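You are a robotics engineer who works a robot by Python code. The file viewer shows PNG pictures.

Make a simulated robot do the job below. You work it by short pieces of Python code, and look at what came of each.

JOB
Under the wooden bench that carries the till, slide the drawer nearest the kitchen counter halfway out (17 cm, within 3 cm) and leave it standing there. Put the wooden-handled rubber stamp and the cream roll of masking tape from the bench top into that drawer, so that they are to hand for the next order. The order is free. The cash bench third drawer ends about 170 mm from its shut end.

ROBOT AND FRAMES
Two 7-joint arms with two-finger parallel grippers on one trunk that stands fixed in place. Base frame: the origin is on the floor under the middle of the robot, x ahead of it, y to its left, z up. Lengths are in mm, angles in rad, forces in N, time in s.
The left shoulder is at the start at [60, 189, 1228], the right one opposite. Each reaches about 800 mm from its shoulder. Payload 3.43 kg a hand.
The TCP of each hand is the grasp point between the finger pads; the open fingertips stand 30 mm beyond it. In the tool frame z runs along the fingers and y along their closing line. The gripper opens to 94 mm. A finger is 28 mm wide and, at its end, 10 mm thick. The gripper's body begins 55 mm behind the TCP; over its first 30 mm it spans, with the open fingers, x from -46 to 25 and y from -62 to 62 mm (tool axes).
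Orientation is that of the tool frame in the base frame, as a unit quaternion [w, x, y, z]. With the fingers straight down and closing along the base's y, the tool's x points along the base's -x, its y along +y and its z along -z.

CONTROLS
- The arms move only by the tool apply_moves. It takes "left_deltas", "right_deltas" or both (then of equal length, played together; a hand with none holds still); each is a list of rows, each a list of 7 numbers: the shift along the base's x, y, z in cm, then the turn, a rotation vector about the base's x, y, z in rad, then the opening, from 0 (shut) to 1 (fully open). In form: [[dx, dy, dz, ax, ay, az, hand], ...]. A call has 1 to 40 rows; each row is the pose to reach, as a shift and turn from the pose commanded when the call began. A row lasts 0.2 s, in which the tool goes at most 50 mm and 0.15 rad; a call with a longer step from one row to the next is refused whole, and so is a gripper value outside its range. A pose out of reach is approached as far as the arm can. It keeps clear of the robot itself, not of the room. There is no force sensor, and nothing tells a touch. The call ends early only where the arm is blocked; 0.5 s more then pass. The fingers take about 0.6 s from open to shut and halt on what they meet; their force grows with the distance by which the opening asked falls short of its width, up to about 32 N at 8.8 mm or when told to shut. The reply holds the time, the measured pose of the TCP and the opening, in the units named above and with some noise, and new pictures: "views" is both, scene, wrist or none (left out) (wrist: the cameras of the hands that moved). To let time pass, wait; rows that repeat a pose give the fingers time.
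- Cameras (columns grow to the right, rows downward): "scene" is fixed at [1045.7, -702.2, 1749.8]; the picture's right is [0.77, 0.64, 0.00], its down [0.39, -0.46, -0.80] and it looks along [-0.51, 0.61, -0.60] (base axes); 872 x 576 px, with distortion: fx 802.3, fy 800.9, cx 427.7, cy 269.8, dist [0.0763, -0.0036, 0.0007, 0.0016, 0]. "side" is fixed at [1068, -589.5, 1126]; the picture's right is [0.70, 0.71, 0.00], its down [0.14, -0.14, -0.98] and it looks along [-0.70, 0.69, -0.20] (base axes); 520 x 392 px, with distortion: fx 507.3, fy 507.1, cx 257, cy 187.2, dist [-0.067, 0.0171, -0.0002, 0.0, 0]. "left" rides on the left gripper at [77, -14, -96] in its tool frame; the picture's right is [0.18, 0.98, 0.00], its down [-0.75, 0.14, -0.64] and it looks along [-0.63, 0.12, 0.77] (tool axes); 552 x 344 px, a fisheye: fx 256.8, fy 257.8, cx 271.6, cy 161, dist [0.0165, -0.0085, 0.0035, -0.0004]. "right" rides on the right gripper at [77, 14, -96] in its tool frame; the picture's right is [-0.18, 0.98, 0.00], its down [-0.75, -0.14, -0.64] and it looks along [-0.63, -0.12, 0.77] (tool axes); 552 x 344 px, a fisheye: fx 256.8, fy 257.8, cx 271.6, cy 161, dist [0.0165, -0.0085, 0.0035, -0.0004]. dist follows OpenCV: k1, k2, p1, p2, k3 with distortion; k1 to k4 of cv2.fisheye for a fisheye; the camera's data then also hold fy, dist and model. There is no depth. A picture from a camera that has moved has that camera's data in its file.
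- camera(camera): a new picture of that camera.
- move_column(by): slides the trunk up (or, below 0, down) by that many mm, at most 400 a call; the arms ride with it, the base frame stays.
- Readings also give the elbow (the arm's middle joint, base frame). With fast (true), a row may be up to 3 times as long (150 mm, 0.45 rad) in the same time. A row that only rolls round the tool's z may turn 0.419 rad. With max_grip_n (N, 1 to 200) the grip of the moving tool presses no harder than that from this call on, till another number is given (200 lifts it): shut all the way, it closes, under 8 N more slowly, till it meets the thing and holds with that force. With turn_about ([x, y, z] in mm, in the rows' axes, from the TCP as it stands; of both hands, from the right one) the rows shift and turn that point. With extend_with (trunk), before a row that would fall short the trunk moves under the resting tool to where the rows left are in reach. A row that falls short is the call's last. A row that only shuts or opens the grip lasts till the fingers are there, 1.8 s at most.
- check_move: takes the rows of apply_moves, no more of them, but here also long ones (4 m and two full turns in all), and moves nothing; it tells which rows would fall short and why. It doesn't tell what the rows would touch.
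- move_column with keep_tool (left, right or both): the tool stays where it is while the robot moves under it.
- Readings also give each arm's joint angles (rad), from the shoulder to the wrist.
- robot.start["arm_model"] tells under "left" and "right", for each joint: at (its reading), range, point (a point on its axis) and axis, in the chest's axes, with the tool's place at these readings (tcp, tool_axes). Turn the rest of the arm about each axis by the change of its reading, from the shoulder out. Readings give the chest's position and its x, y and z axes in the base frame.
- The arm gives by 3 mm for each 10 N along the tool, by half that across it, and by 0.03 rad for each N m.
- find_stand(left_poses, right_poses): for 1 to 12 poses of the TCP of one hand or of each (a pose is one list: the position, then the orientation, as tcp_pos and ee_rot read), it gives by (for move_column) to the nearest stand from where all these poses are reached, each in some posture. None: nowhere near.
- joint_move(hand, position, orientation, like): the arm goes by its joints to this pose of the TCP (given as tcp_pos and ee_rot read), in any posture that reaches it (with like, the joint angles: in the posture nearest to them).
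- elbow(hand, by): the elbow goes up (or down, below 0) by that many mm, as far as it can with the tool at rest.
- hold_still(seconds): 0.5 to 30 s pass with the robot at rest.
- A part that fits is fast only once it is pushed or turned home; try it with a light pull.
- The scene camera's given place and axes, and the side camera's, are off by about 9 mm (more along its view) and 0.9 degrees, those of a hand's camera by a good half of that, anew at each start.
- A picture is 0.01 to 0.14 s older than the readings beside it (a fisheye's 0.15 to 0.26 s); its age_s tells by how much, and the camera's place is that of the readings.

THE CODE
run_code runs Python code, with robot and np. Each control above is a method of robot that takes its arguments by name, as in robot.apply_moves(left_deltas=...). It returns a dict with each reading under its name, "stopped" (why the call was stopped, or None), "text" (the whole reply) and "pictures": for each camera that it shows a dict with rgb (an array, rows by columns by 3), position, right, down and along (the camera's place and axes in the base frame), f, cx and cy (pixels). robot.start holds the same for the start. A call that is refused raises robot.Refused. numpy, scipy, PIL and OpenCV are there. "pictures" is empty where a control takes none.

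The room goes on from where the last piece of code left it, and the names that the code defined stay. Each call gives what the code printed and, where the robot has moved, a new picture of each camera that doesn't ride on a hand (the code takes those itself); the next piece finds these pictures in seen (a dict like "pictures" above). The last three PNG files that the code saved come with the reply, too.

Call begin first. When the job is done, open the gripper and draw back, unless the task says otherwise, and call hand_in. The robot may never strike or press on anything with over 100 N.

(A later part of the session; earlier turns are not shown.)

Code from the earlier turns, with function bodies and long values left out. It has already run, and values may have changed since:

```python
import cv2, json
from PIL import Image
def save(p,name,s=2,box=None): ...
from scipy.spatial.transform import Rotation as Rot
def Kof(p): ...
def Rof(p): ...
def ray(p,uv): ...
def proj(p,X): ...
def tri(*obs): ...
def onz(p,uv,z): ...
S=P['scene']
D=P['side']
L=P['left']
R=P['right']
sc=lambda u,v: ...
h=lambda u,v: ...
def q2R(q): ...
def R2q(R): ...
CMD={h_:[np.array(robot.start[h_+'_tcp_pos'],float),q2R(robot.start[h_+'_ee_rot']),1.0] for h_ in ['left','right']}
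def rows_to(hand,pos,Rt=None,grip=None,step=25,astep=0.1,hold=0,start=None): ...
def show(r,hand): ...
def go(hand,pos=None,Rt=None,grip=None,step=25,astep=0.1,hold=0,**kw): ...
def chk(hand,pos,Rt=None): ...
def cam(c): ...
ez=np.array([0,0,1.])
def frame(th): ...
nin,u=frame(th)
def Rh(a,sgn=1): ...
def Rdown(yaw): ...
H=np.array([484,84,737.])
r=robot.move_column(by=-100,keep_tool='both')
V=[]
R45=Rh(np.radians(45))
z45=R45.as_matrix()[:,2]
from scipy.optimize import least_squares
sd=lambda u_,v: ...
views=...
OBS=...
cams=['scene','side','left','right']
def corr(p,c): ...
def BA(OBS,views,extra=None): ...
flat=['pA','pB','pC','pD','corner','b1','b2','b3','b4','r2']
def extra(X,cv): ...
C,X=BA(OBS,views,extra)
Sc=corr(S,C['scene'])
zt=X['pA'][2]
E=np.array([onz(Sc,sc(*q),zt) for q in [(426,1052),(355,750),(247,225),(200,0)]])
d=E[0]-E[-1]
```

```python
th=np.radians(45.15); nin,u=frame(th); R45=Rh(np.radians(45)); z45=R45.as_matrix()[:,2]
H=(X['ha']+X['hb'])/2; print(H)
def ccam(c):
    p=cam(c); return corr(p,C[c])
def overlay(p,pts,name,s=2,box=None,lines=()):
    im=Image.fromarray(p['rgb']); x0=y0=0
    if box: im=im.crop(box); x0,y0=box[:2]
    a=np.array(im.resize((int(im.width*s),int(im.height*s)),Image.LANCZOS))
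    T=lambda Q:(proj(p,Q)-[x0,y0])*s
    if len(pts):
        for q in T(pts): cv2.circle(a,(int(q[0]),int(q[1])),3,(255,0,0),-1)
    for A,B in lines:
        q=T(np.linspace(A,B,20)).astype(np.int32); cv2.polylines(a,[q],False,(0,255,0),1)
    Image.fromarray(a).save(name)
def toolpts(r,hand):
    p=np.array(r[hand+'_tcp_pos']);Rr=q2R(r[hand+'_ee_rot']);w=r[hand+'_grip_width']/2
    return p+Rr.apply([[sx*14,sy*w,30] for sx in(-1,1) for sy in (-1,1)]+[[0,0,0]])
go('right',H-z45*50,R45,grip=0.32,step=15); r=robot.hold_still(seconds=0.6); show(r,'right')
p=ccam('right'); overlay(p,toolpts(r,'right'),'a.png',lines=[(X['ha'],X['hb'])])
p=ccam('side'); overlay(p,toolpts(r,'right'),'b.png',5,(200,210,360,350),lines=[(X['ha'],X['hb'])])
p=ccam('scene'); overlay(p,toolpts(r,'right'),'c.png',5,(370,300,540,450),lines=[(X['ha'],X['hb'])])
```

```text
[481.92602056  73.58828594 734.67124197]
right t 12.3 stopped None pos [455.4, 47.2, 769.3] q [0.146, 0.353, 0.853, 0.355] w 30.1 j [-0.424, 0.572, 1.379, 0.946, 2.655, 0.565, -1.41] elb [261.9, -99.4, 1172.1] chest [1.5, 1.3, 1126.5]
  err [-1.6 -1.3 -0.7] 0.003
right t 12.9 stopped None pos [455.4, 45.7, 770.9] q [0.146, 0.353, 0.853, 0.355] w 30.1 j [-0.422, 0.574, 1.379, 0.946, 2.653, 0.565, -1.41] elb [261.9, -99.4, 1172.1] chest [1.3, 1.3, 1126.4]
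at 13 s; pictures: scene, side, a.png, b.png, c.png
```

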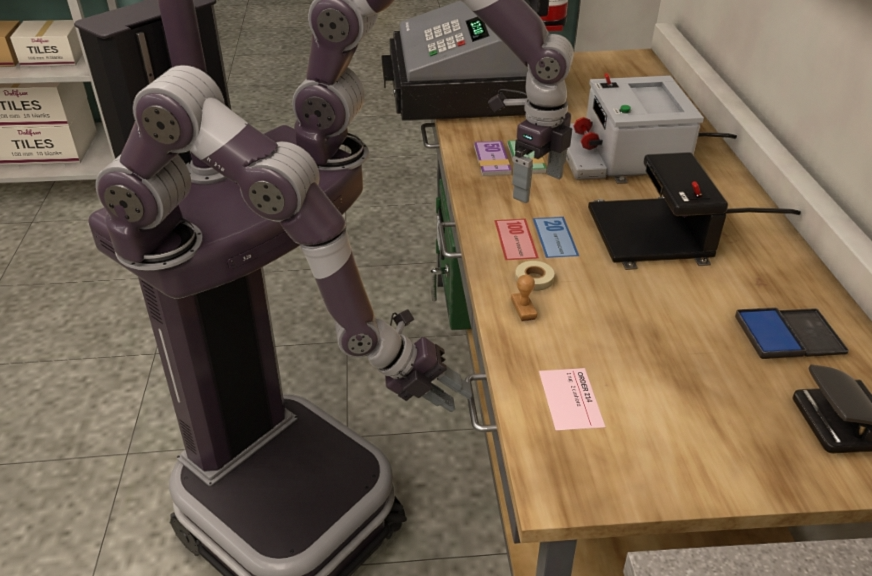

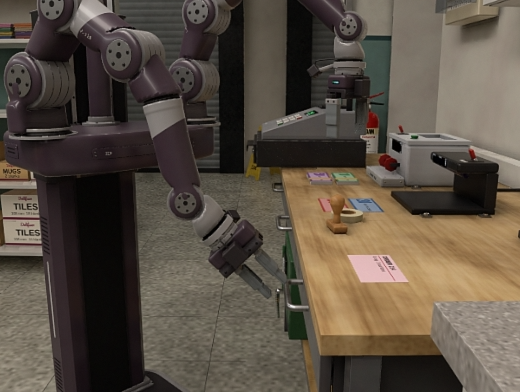

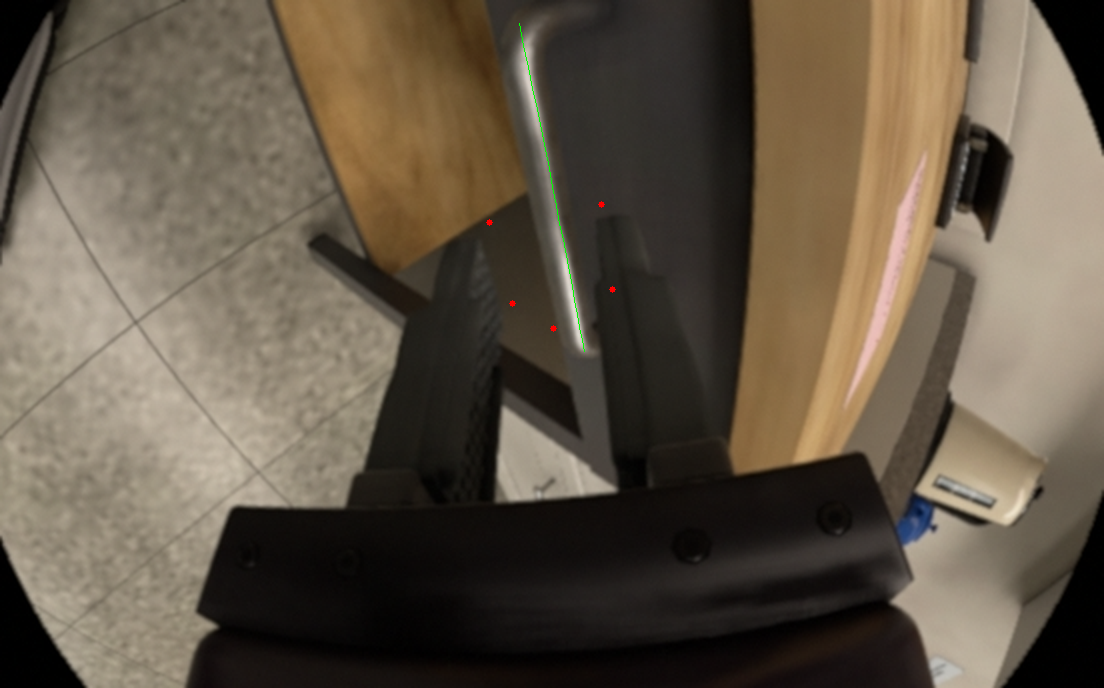

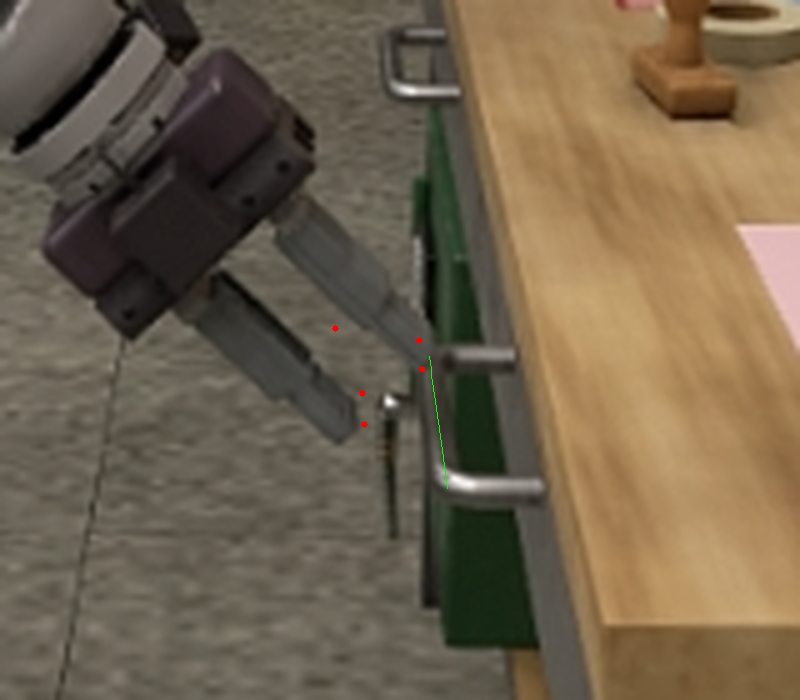

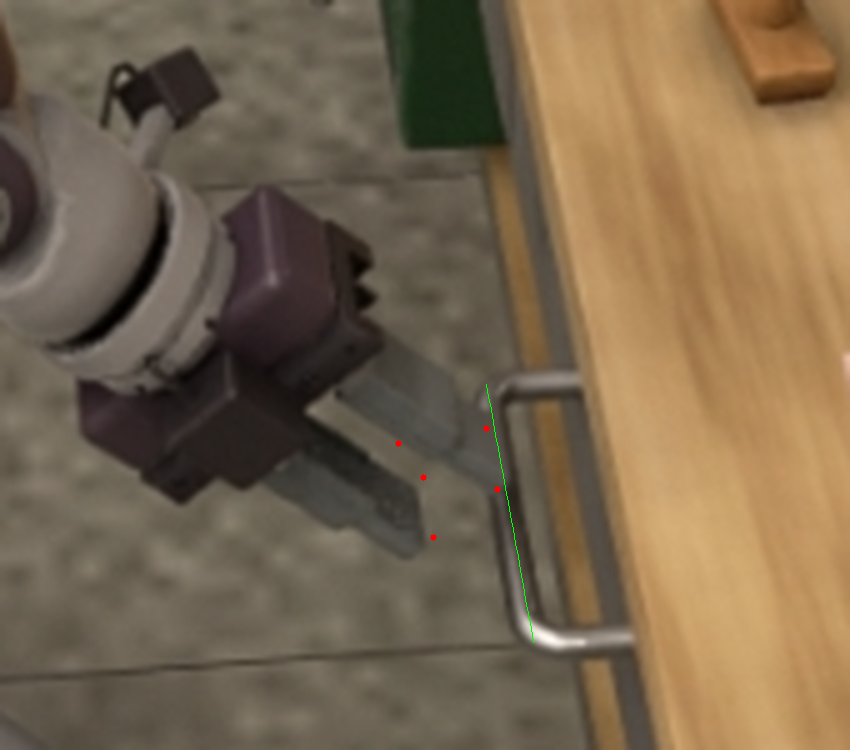

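```python
y45=R45.as_matrix()[:,1]
G=H-z45*16+y45*2+nin*1.5
go('right',G,R45,step=8); r=robot.hold_still(seconds=0.5); show(r,'right')
chk('right',G-nin*172); chk('right',G-nin*172-z45*60)
p=ccam('right'); overlay(p,toolpts(r,'right'),'a.png',lines=[(X['ha'],X['hb'])])
p=ccam('side'); overlay(p,[],'b.png',5,(200,210,360,350))
p=ccam('scene'); overlay(p,[],'c.png',5,(370,300,540,450))
```

```text
right t 14.2 stopped None pos [474.9, 66.3, 748.4] q [0.146, 0.353, 0.853, 0.355] w 30.1 j [-0.454, 0.744, 1.288, 0.819, 2.658, 0.52, -1.382] elb [272.5, -86.6, 1142.6] chest [1.5, 1.5, 1126.5]
  err [-1.1 -1.3  1. ] 0.003
right t 14.7 stopped None pos [475.1, 66.0, 748.4] q [0.146, 0.353, 0.853, 0.355] w 30.1 j [-0.454, 0.744, 1.288, 0.819, 2.658, 0.52, -1.382] elb [271.0, -85.8, 1143.5] chest [1.4, 1.4, 1126.4]
every row is in reach
every row is in reach
at 15 s; pictures: scene, side, a.png, b.png, c.png
```

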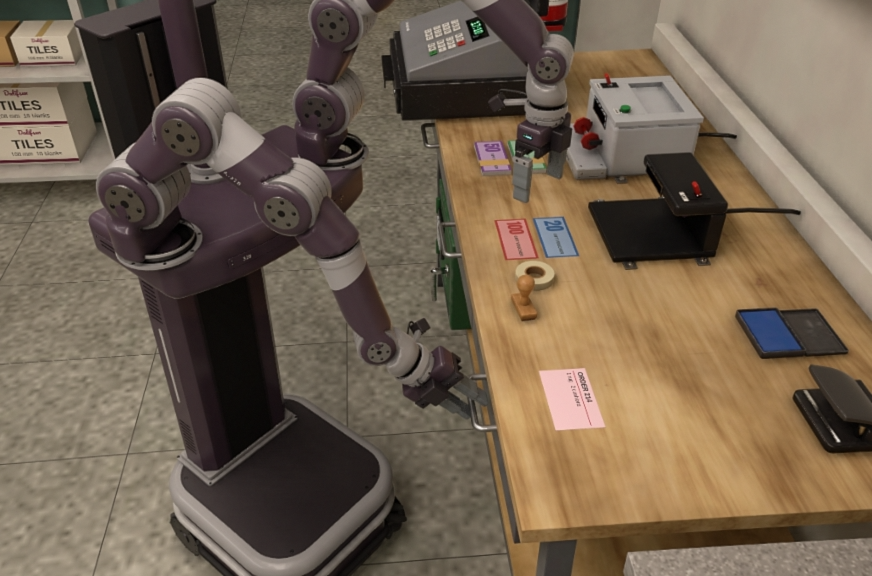

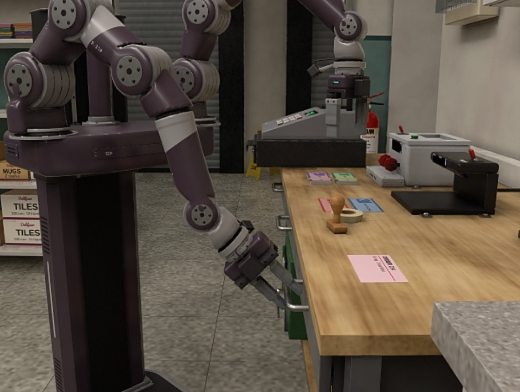

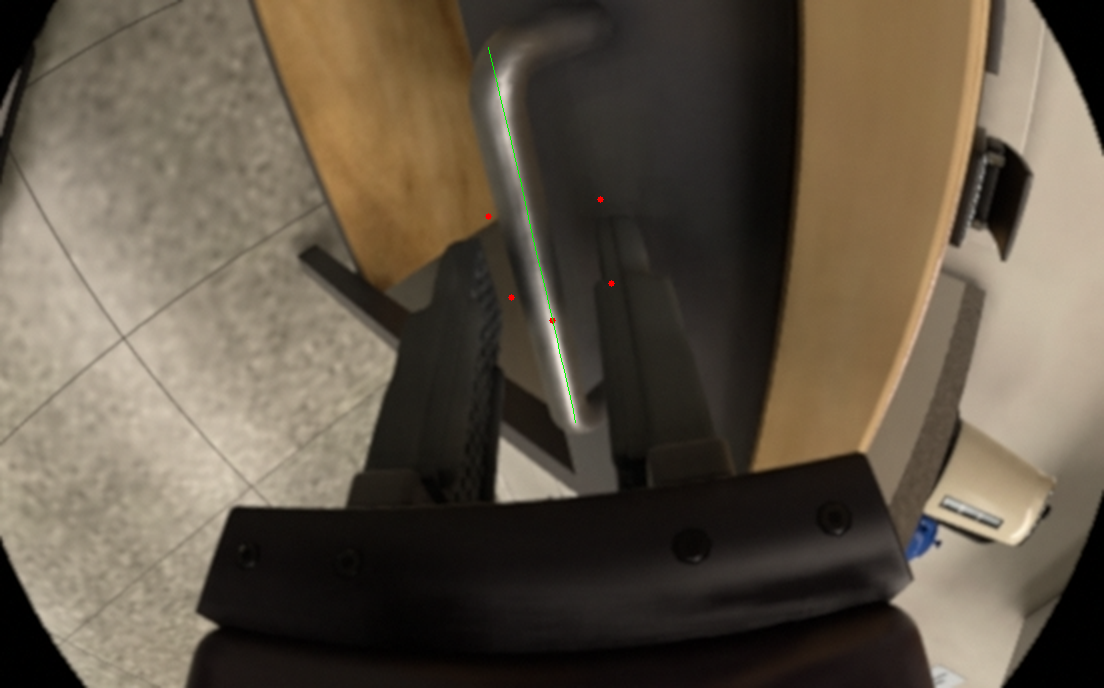

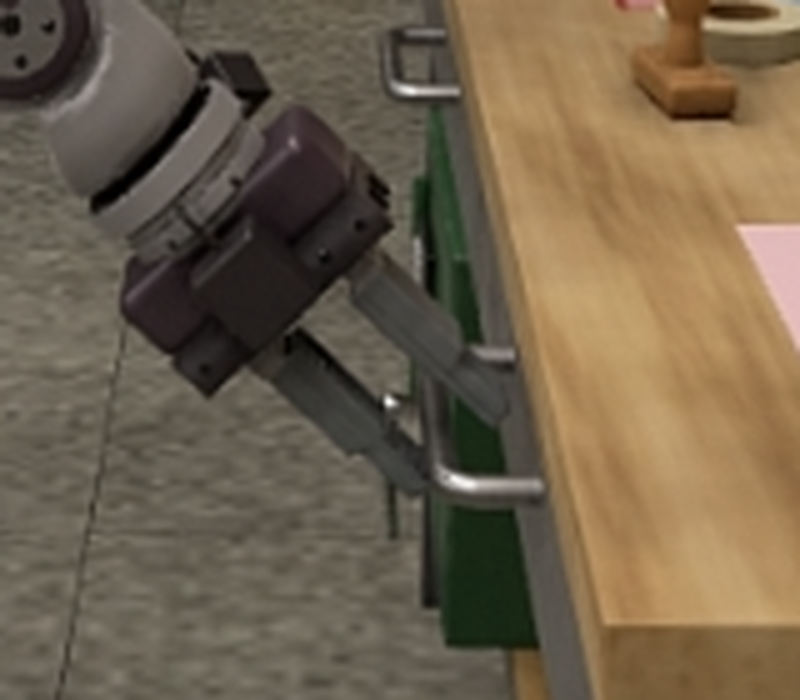

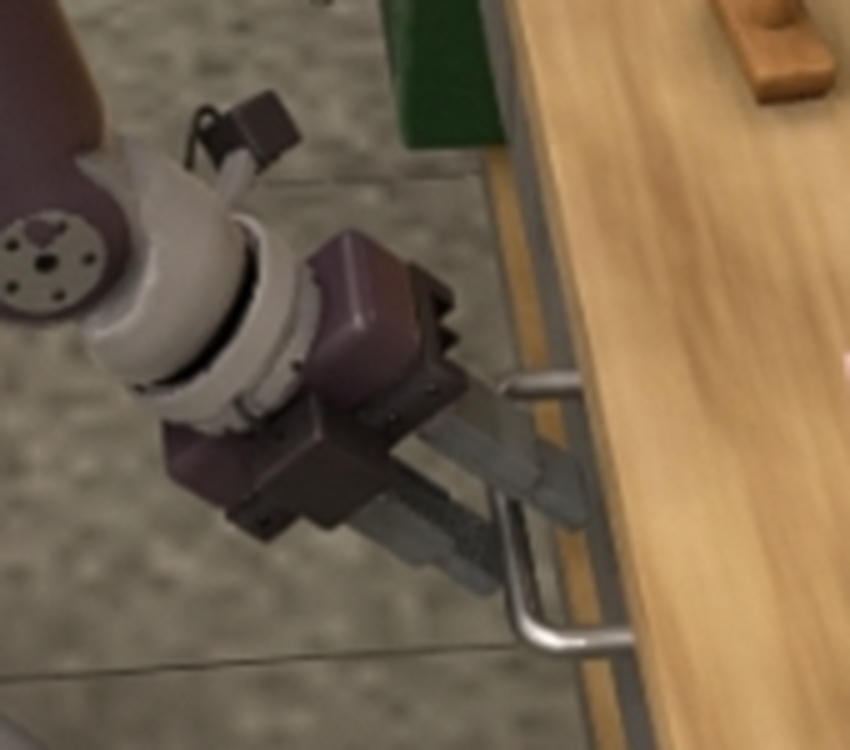

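```python
G=G+z45*3
go('right',G,grip=0.25)
r0=go('right',grip=0.0,hold=2)
go('right',G-nin*25,step=4); r=robot.hold_still(seconds=0.5); show(r,'right')
p=ccam('right'); overlay(p,[],'a.png',lines=[(X['ha']-nin*25,X['hb']-nin*25)])
p=ccam('scene'); overlay(p,[],'c.png',3,(330,250,600,576),lines=[(X['ha']-nin*25,X['hb']-nin*25)])
```

```text
right t 15.5 stopped None pos [475.7, 67.5, 745.6] q [0.146, 0.354, 0.854, 0.353] w 23.8 j [-0.456, 0.759, 1.279, 0.81, 2.658, 0.517, -1.379] elb [272.4, -83.1, 1138.6] chest [1.4, 1.3, 1126.4]
  err [-1.8 -1.6  0.3] 0.003
right t 16.5 stopped None pos [475.9, 67.7, 745.8] q [0.147, 0.351, 0.854, 0.353] w 11.7 j [-0.456, 0.757, 1.281, 0.808, 2.658, 0.515, -1.386] elb [272.4, -83.1, 1138.6] chest [1.5, 1.4, 1126.4]
  err [-1.6 -1.4  0.5] 0.004
right t 18.3 stopped None pos [459.6, 49.9, 747.2] q [0.149, 0.351, 0.854, 0.354] w 11.7 j [-0.431, 0.695, 1.353, 0.855, 2.669, 0.569, -1.426] elb [266.4, -93.6, 1147.4] chest [1.8, 1.6, 1126.5]
  err [-0.3 -1.5  1.9] 0.007
right t 18.8 stopped None pos [459.6, 49.8, 747.2] q [0.148, 0.35, 0.855, 0.354] w 11.7 j [-0.431, 0.695, 1.353, 0.855, 2.669, 0.569, -1.424] elb [266.4, -93.6, 1147.4] chest [1.7, 1.6, 1126.5]
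at 19 s; pictures: scene, side, a.png, c.png
```

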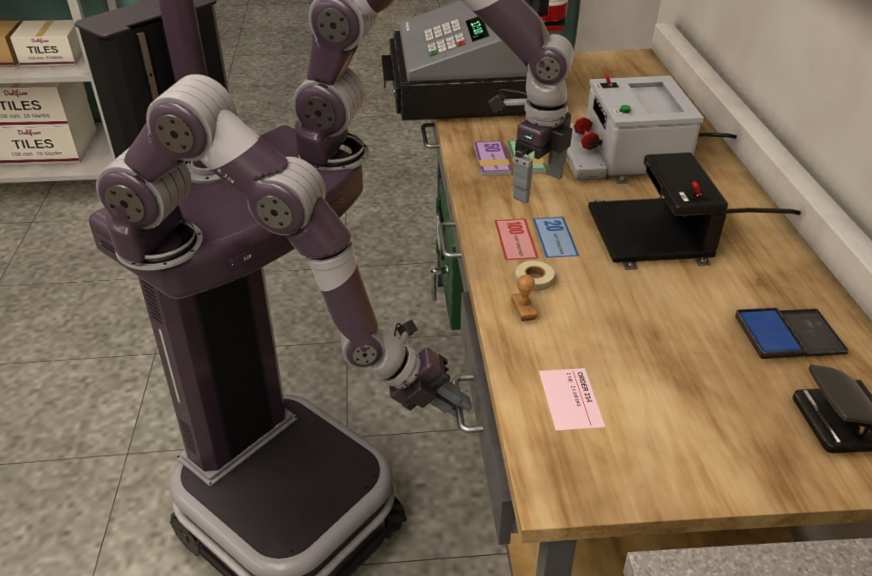

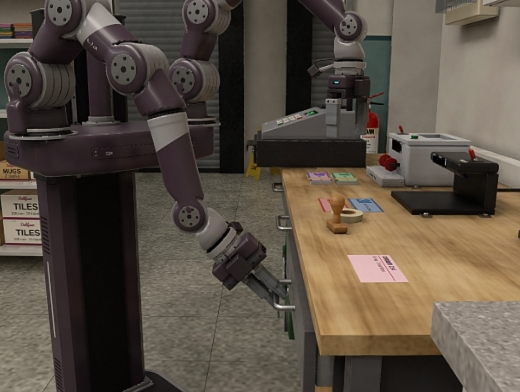

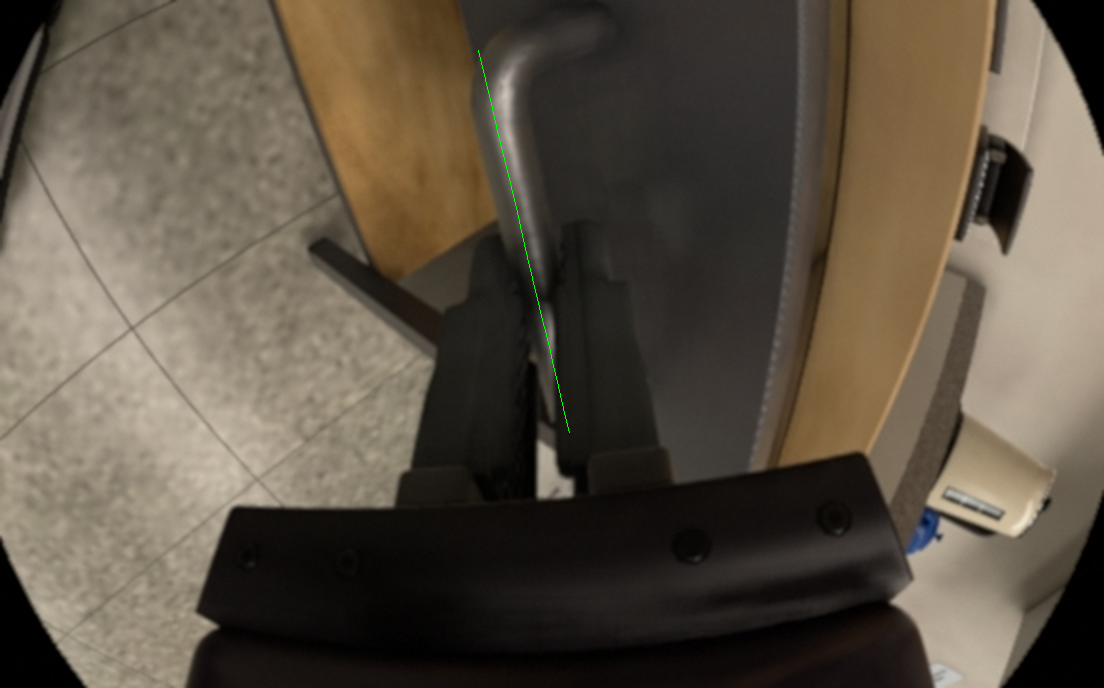

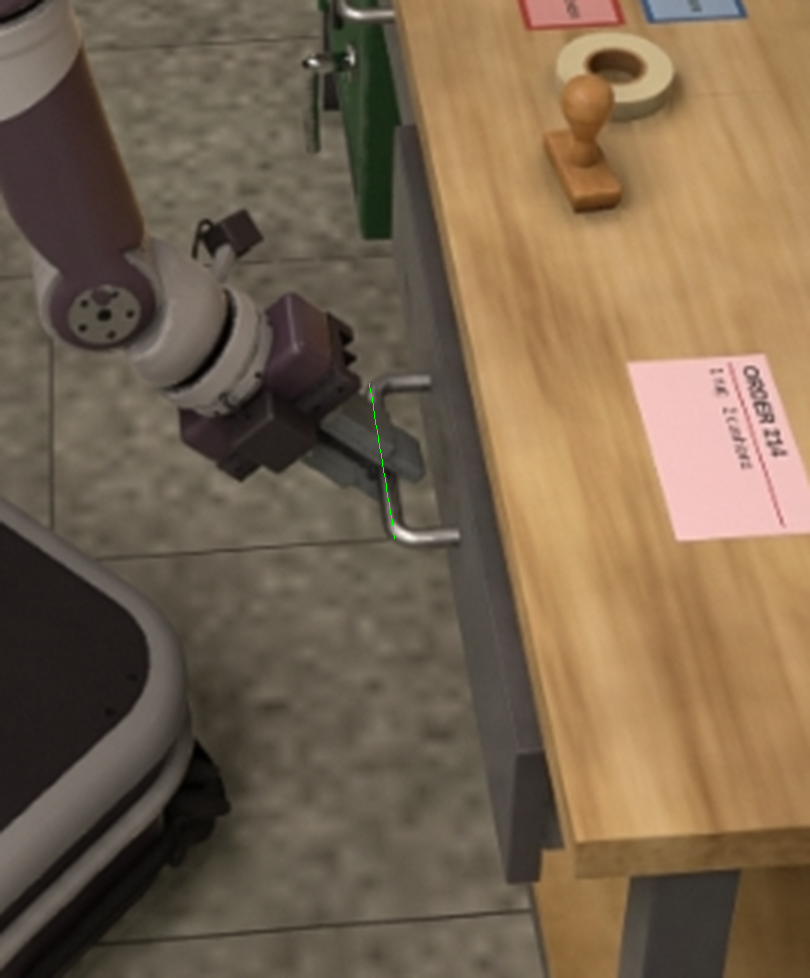

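```python
go('right',G-nin*100,step=8)
go('right',G-nin*173,step=8); r=robot.hold_still(seconds=0.5); show(r,'right')
print('travel',(np.array(r0['right_tcp_pos'])-r['right_tcp_pos'])@nin)
p=ccam('right'); overlay(p,[],'a.png',lines=[(X['ha']-nin*170,X['hb']-nin*170)])
p=ccam('scene'); overlay(p,[],'c.png',3,(300,250,600,576),lines=[(X['ha']-nin*170,X['hb']-nin*170)])
```

```text
right t 21.3 stopped None pos [405.7, -2.7, 746.0] q [0.147, 0.35, 0.855, 0.354] w 11.7 j [-0.328, 0.56, 1.504, 1.026, 2.658, 0.744, -1.543] elb [261.8, -122.9, 1160.7] chest [1.4, 1.5, 1131.0]
  err [-1.3 -0.9  0.7] 0.006
right t 23.7 stopped None pos [354.5, -55.4, 746.8] q [0.147, 0.35, 0.855, 0.353] w 11.7 j [-0.164, 0.517, 1.522, 1.274, 2.601, 0.93, -1.702] elb [262.8, -156.0, 1163.0] chest [2.8, 0.2, 1128.8]
  err [-1.  -1.9  1.5] 0.006
right t 24.2 stopped None pos [354.5, -55.4, 746.8] q [0.148, 0.351, 0.855, 0.352] w 11.7 j [-0.164, 0.52, 1.524, 1.271, 2.604, 0.93, -1.703] elb [260.8, -153.8, 1163.6] chest [2.4, 0.2, 1129.1]
travel 172.89016256244358
at 24 s; pictures: scene, side, a.png, c.png
```

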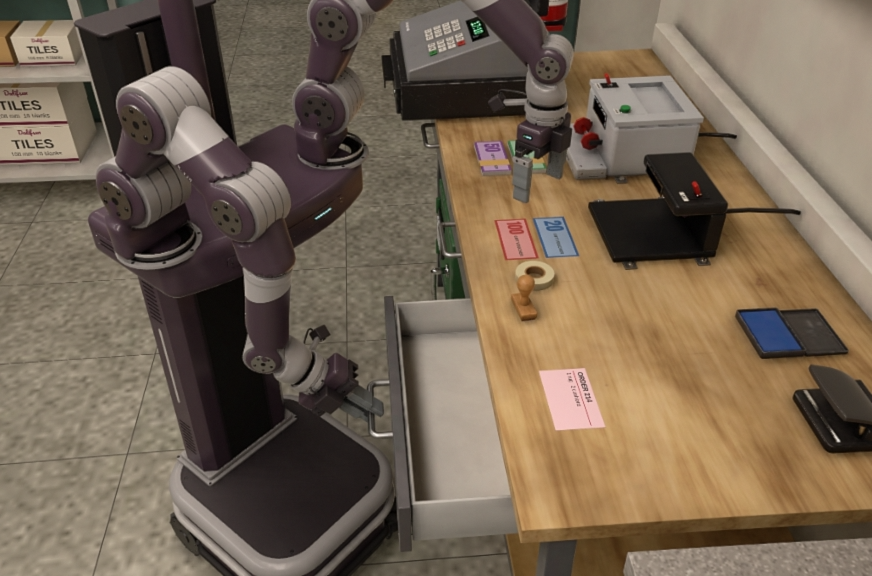

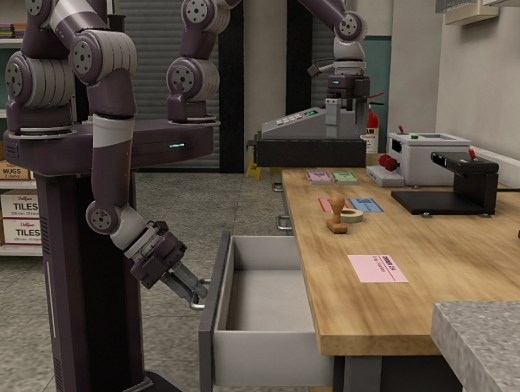

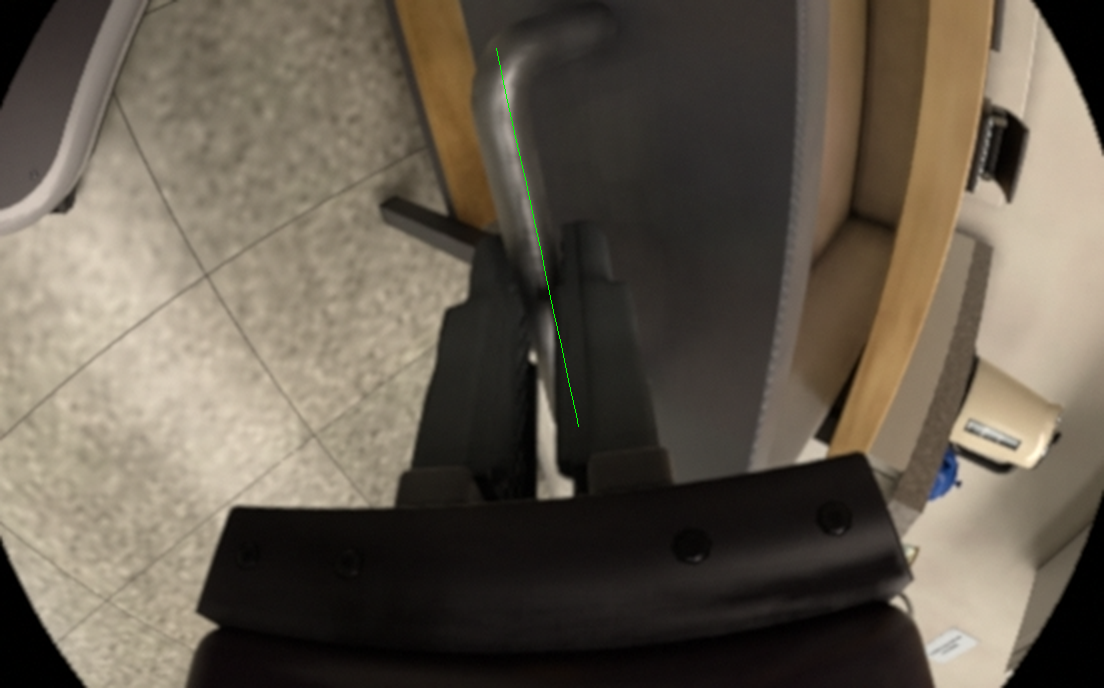

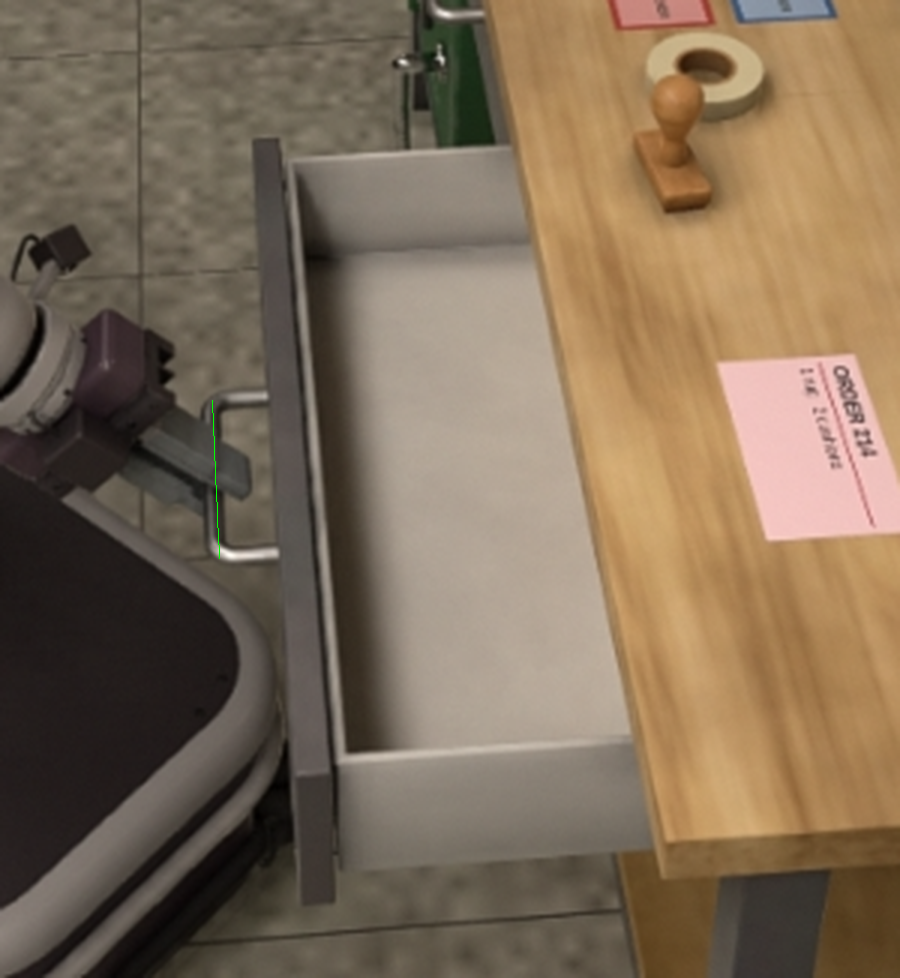

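```python
go('right',grip=0.3,hold=2)
go('right',CMD['right'][0]-z45*50,step=10)
chk('right',[380,-30,950],Rdown(-np.pi/4))
p=ccam('scene'); overlay(p,[],'c.png',3,(300,250,600,576),lines=[(X['ha']-nin*170,X['hb']-nin*170)])
```

```text
right t 25.1 stopped None pos [354.6, -55.7, 747.0] q [0.144, 0.354, 0.854, 0.353] w 27.9 j [-0.157, 0.522, 1.518, 1.272, 2.588, 0.927, -1.691] elb [261.4, -157.9, 1167.0] chest [2.0, 1.2, 1129.7]
  err [-0.9 -2.2  1.7] 0.005
right t 26.5 stopped None pos [329.5, -80.3, 782.8] q [0.144, 0.353, 0.854, 0.354] w 27.9 j [-0.026, 0.325, 1.555, 1.482, 2.498, 0.953, -1.751] elb [249.4, -183.7, 1197.6] chest [1.8, 1.0, 1129.7]
  err [-1.1 -1.7  2.2] 0.004
right hand would fall short: row 5 (row 5: the arm can't take that pose from this posture; short by 16.0 mm and 0.07 rad; another posture of the arm reaches the last pose; with extend_with the robot looks for a place from which the rows are in reach)
at 27 s; pictures: scene, side, c.png
```

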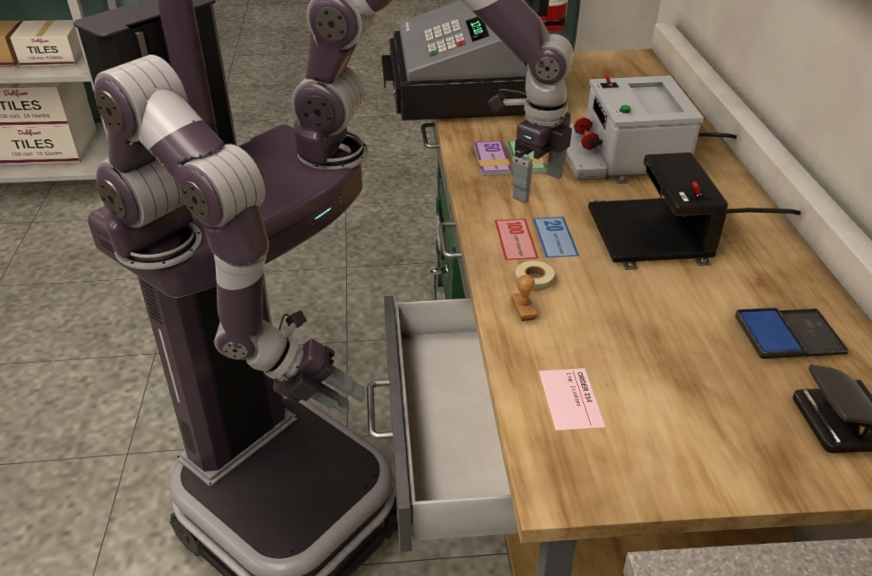

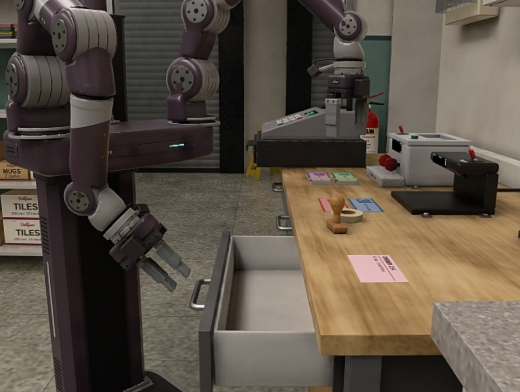

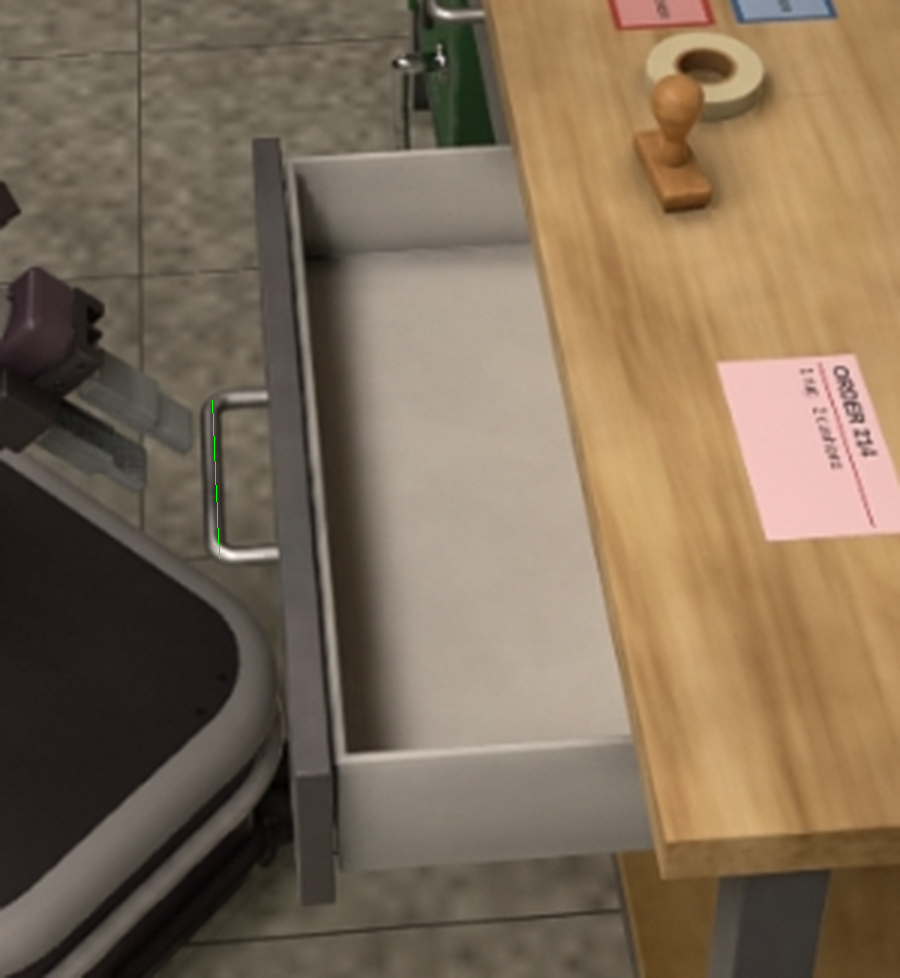

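```python
go('right',[370,-45,900],step=25)
robot.hold_still(seconds=0.5); W0=cam('right'); save(W0,'a.png')
S1=cam('scene'); D1=cam('side')
save(S1,'b.png',4,(350,280,560,570)); save(D1,'c.png',6,(180,220,340,392))
```

```text
right t 28.2 stopped None pos [368.4, -46.4, 901.8] q [0.144, 0.354, 0.854, 0.353] w 27.9 j [-0.188, -0.106, 1.309, 1.822, 2.463, 0.691, -1.464] elb [201.4, -165.8, 1312.3] chest [1.7, 1.3, 1130.2]
  err [-1.6 -1.4  1.8] 0.005
at 29 s; pictures: scene, side, a.png, b.png, c.png
```

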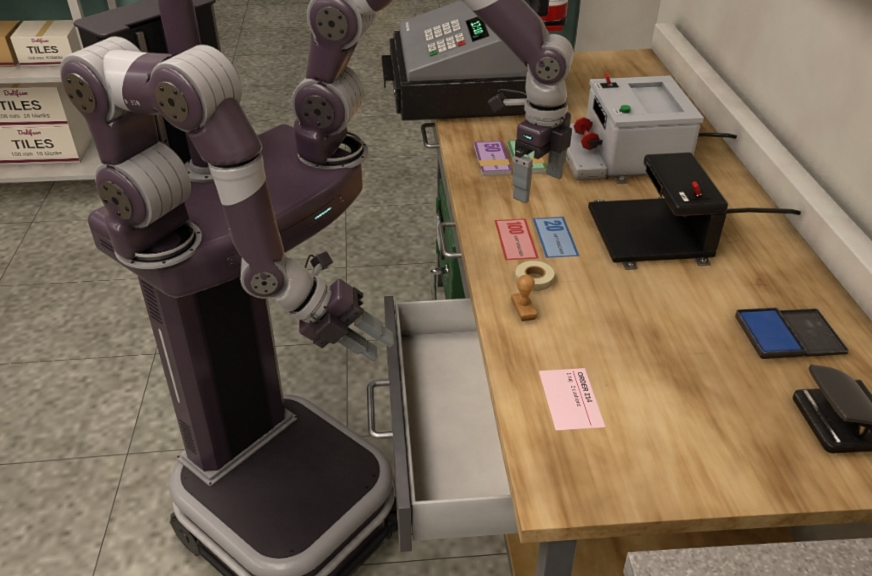

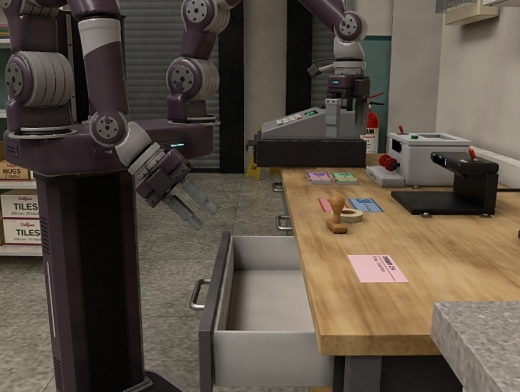

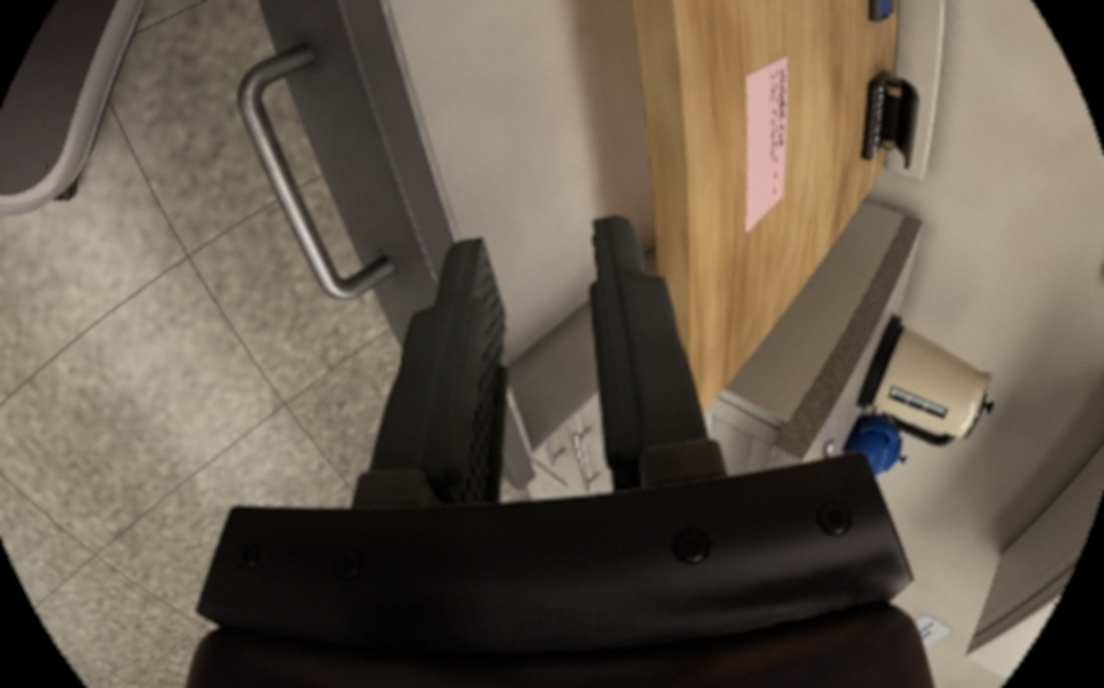

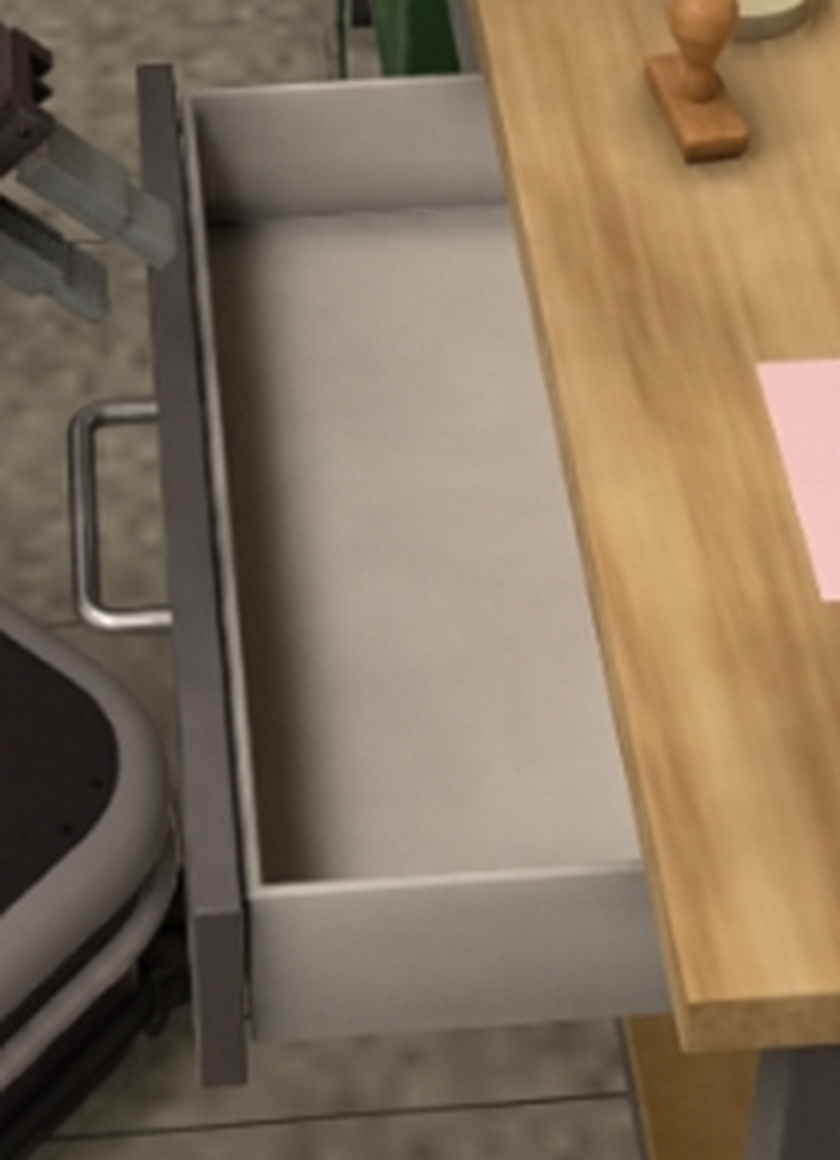

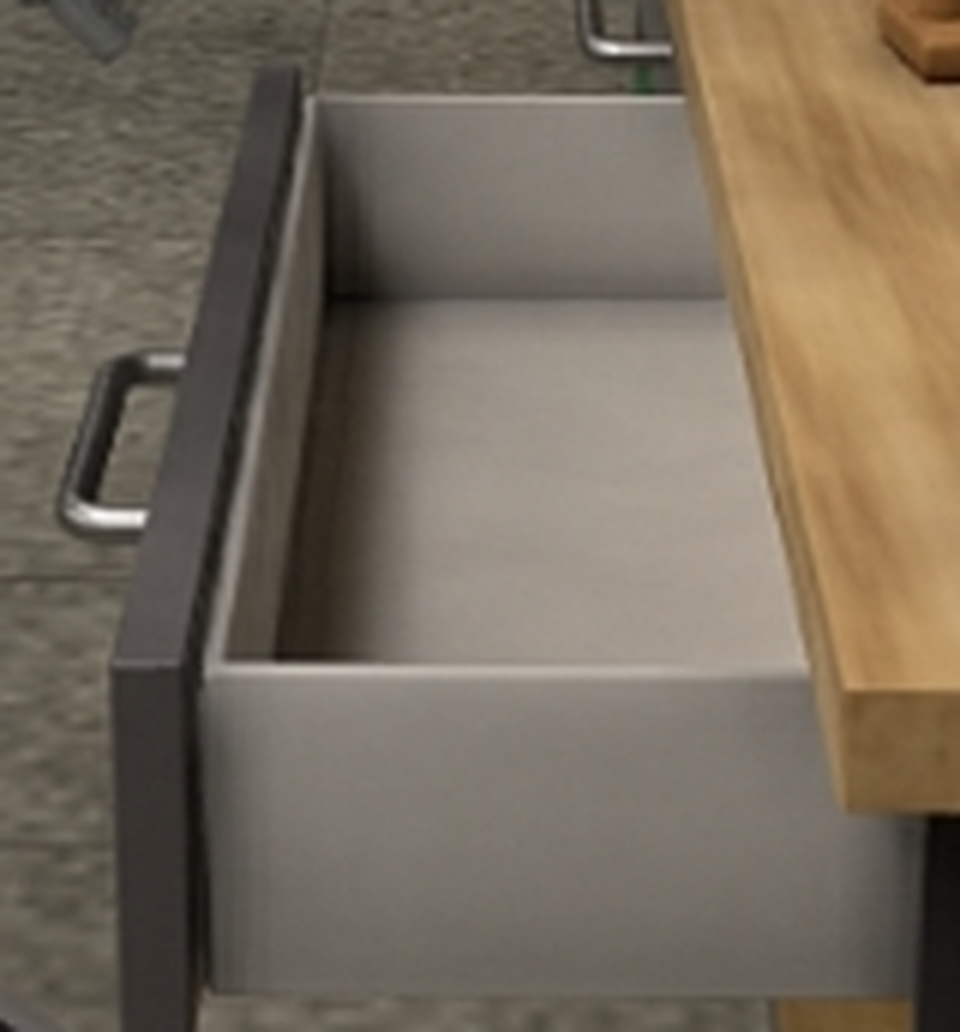

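```python
Sc=corr(S1,C['scene']);Dc=corr(D1,C['side']);Wc=corr(W0,C['right'])
s4=lambda a,b:(350+a/4,280+b/4); d6=lambda a,b:(180+a/6,220+b/6)
def NU(P_): P_=np.array(P_); return np.array([P_@nin,P_@u,P_[2]]).round(1)
def XYZ(N,U,z): return nin*N+u*U+ez*z
for n,a,b in [('front far out top',(137,65),(257,70)),('front far in top',(172,65),(298,69)),('front near out top',(195,912),(110,663)),('front near in top',(241,910),(183,663)),('box far in top',(193,99),(316,100)),('box near in top',(260,884),(222,661)),('floor far',(211,224),(326,297)),('box near out bottom',(254,1041),(212,993)),('bench corner',(690,1001),(846,690)),('bench corner bot',(683,1051),(845,813))]:
    Q,e=tri((Sc,s4(*a)),(Dc,d6(*b))); print(n,NU(Q),e)
print('ha',NU(X['ha']),NU(tri((Sc,s4(78,409)),(Dc,d6(110,362)),(Wc,h(243,82)))[0]))
print('hb',NU(X['hb']),NU(tri((Sc,s4(89,622)),(Dc,d6(66,522)),(Wc,h(339,295)))[0]))
print('tape',NU(X['tape']),'knob',NU(X['knob']))
save(S1,'a.png',10,(500,250,570,330)); save(D1,'b.png',14,(315,190,375,240)); save(R,'c.png',8,(420,5,530,100))
```

```text
front far out top [255.6  49.5 782.2] [0.3, 0.3]
front far in top [271.7  53.1 783.8] [0.5, 0.5]
front near out top [254.2 527.8 784.5] [0.1, 0.1]
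front near in top [270.9 528.7 785. ] [0.3, 0.3]
box far in top [280.   71.6 777.3] [1.0, 1.0]
box near in top [278.6 512.6 777.1] [0.2, 0.2]
floor far [284.7  73.9 699.5] [2.6, 2.6]
box near out bottom [274.7 517.1 690.5] [0.3, 0.3]
bench corner [415.1 601.6 817.5] [0.0, 0.0]
bench corner bot [415.2 600.6 788.6] [0.6, 0.6]
ha [392.1 230.  734.6] [218.8 230.3 737. ]
hb [392.  349.5 734.7] [219.6 349.3 735.6]
tape [537.5  67.8 832.9] knob [499.9 158.9 880.1]
at 29 s; pictures: a.png, b.png, c.png
```

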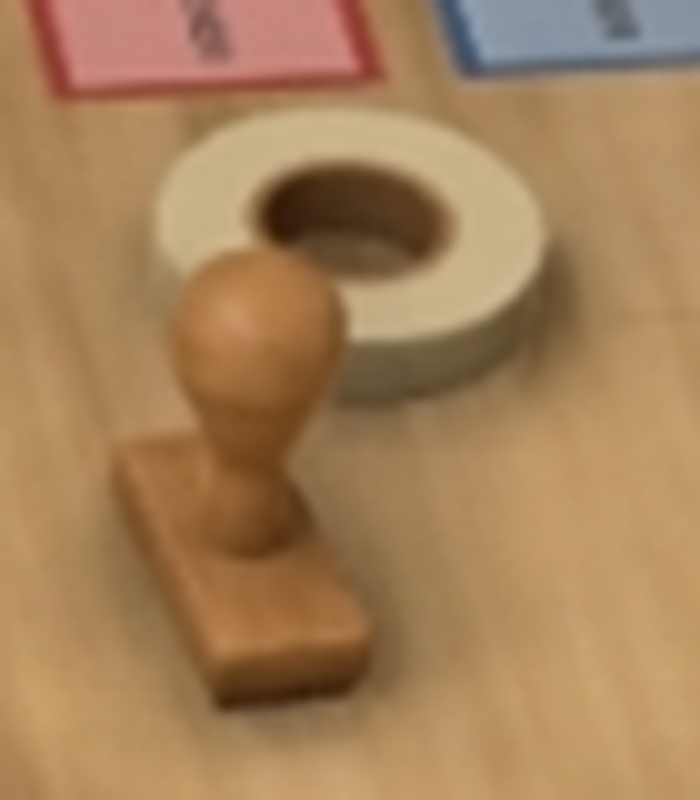

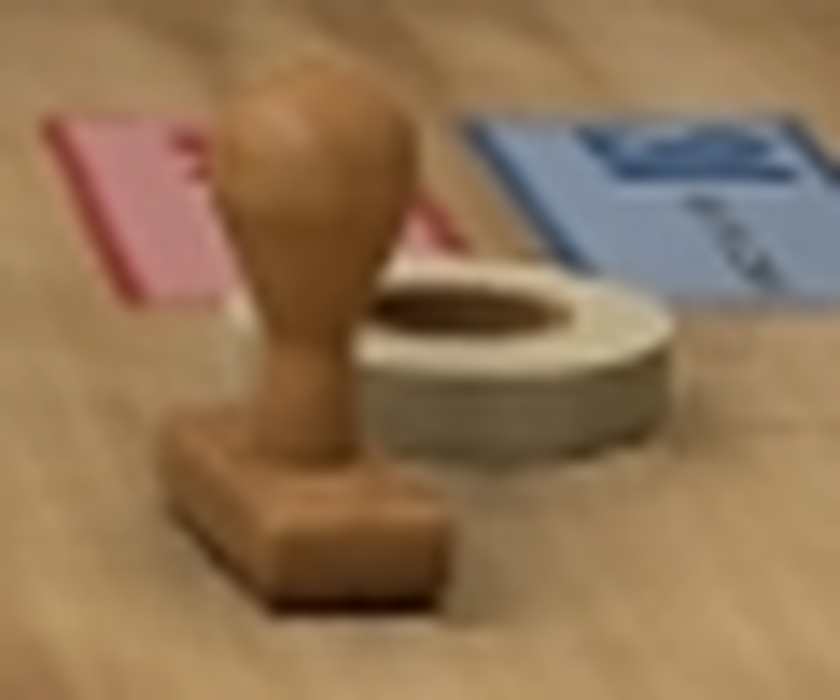

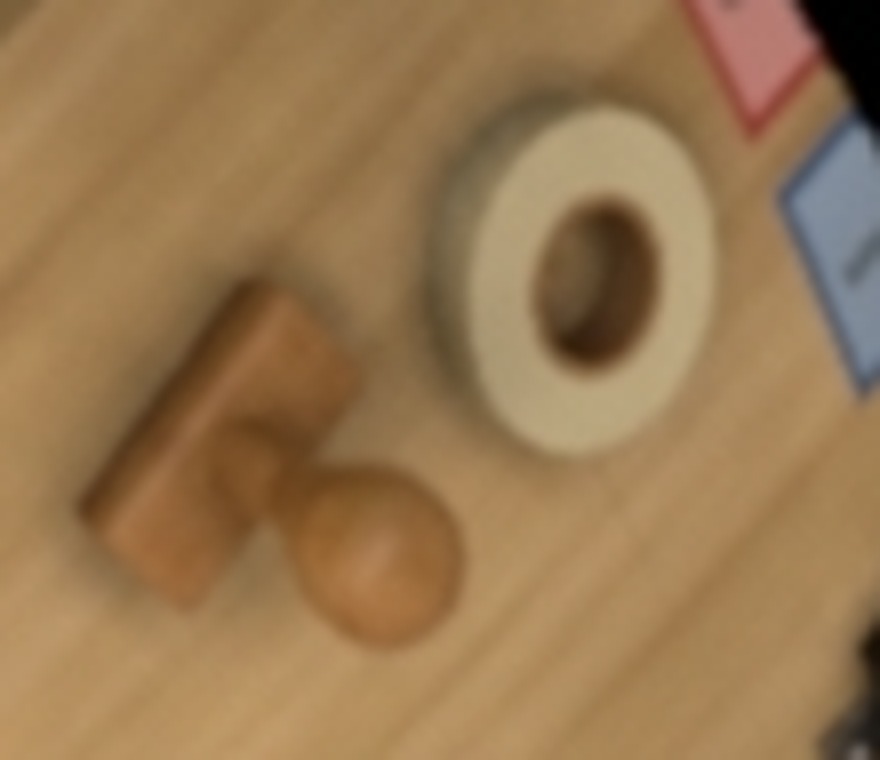

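```python
RD=Rdown(th)
print(robot.find_stand(left_poses=[[*map(float,p),*R2q(RD)] for p in [XYZ(500,159,892),XYZ(500,159,980),XYZ(345,180,769),XYZ(537,68,850),XYZ(345,300,727),XYZ(345,300,950)]])['text'])
go('right',[380,-70,960],step=25)
pos=[330,-260,1000]; Rt=Rdown(0)
r=robot.joint_move(hand='right',position=pos,orientation=R2q(Rt),like=[0.25,0.2,0.5,1.7,0,0.7,-0.25]); show(r,'right')
CMD['right'][0]=np.array(pos,float);CMD['right'][1]=Rt
go('left',XYZ(520,150,990),RD); robot.hold_still(seconds=0.5); L1=cam('left'); save(L1,'a.png')
```

```text
by: 0.0
right t 29.8 stopped None pos [378.6, -70.5, 961.4] q [0.143, 0.352, 0.854, 0.354] w 27.9 j [-0.066, -0.141, 1.051, 2.012, 2.227, 0.635, -1.319] elb [183.6, -182.3, 1364.7] chest [0.6, -0.1, 1135.5]
  err [-1.4 -0.5  1.4] 0.006
right t 32.5 stopped None pos [330.4, -260.5, 1000.3] q [-0.001, 0.001, 1.0, 0.001] w 27.9 j [0.262, -0.016, 0.503, 2.079, 0.002, 0.578, -0.26] elb [158.4, -213.8, 1413.9] chest [1.0, -0.7, 1131.2]
left t 35.2 stopped None pos [471.5, 261.0, 991.8] q [0.0, -0.383, 0.924, 0.001] w 94.1 j [0.175, 0.36, 0.485, 1.489, -0.003, 0.81, 0.613] elb [252.9, 223.3, 1357.3] chest [1.3, -1.0, 1131.2]
  err [-1.6 -1.9  1.8] 0.003
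at 36 s; pictures: scene, side, a.png
```

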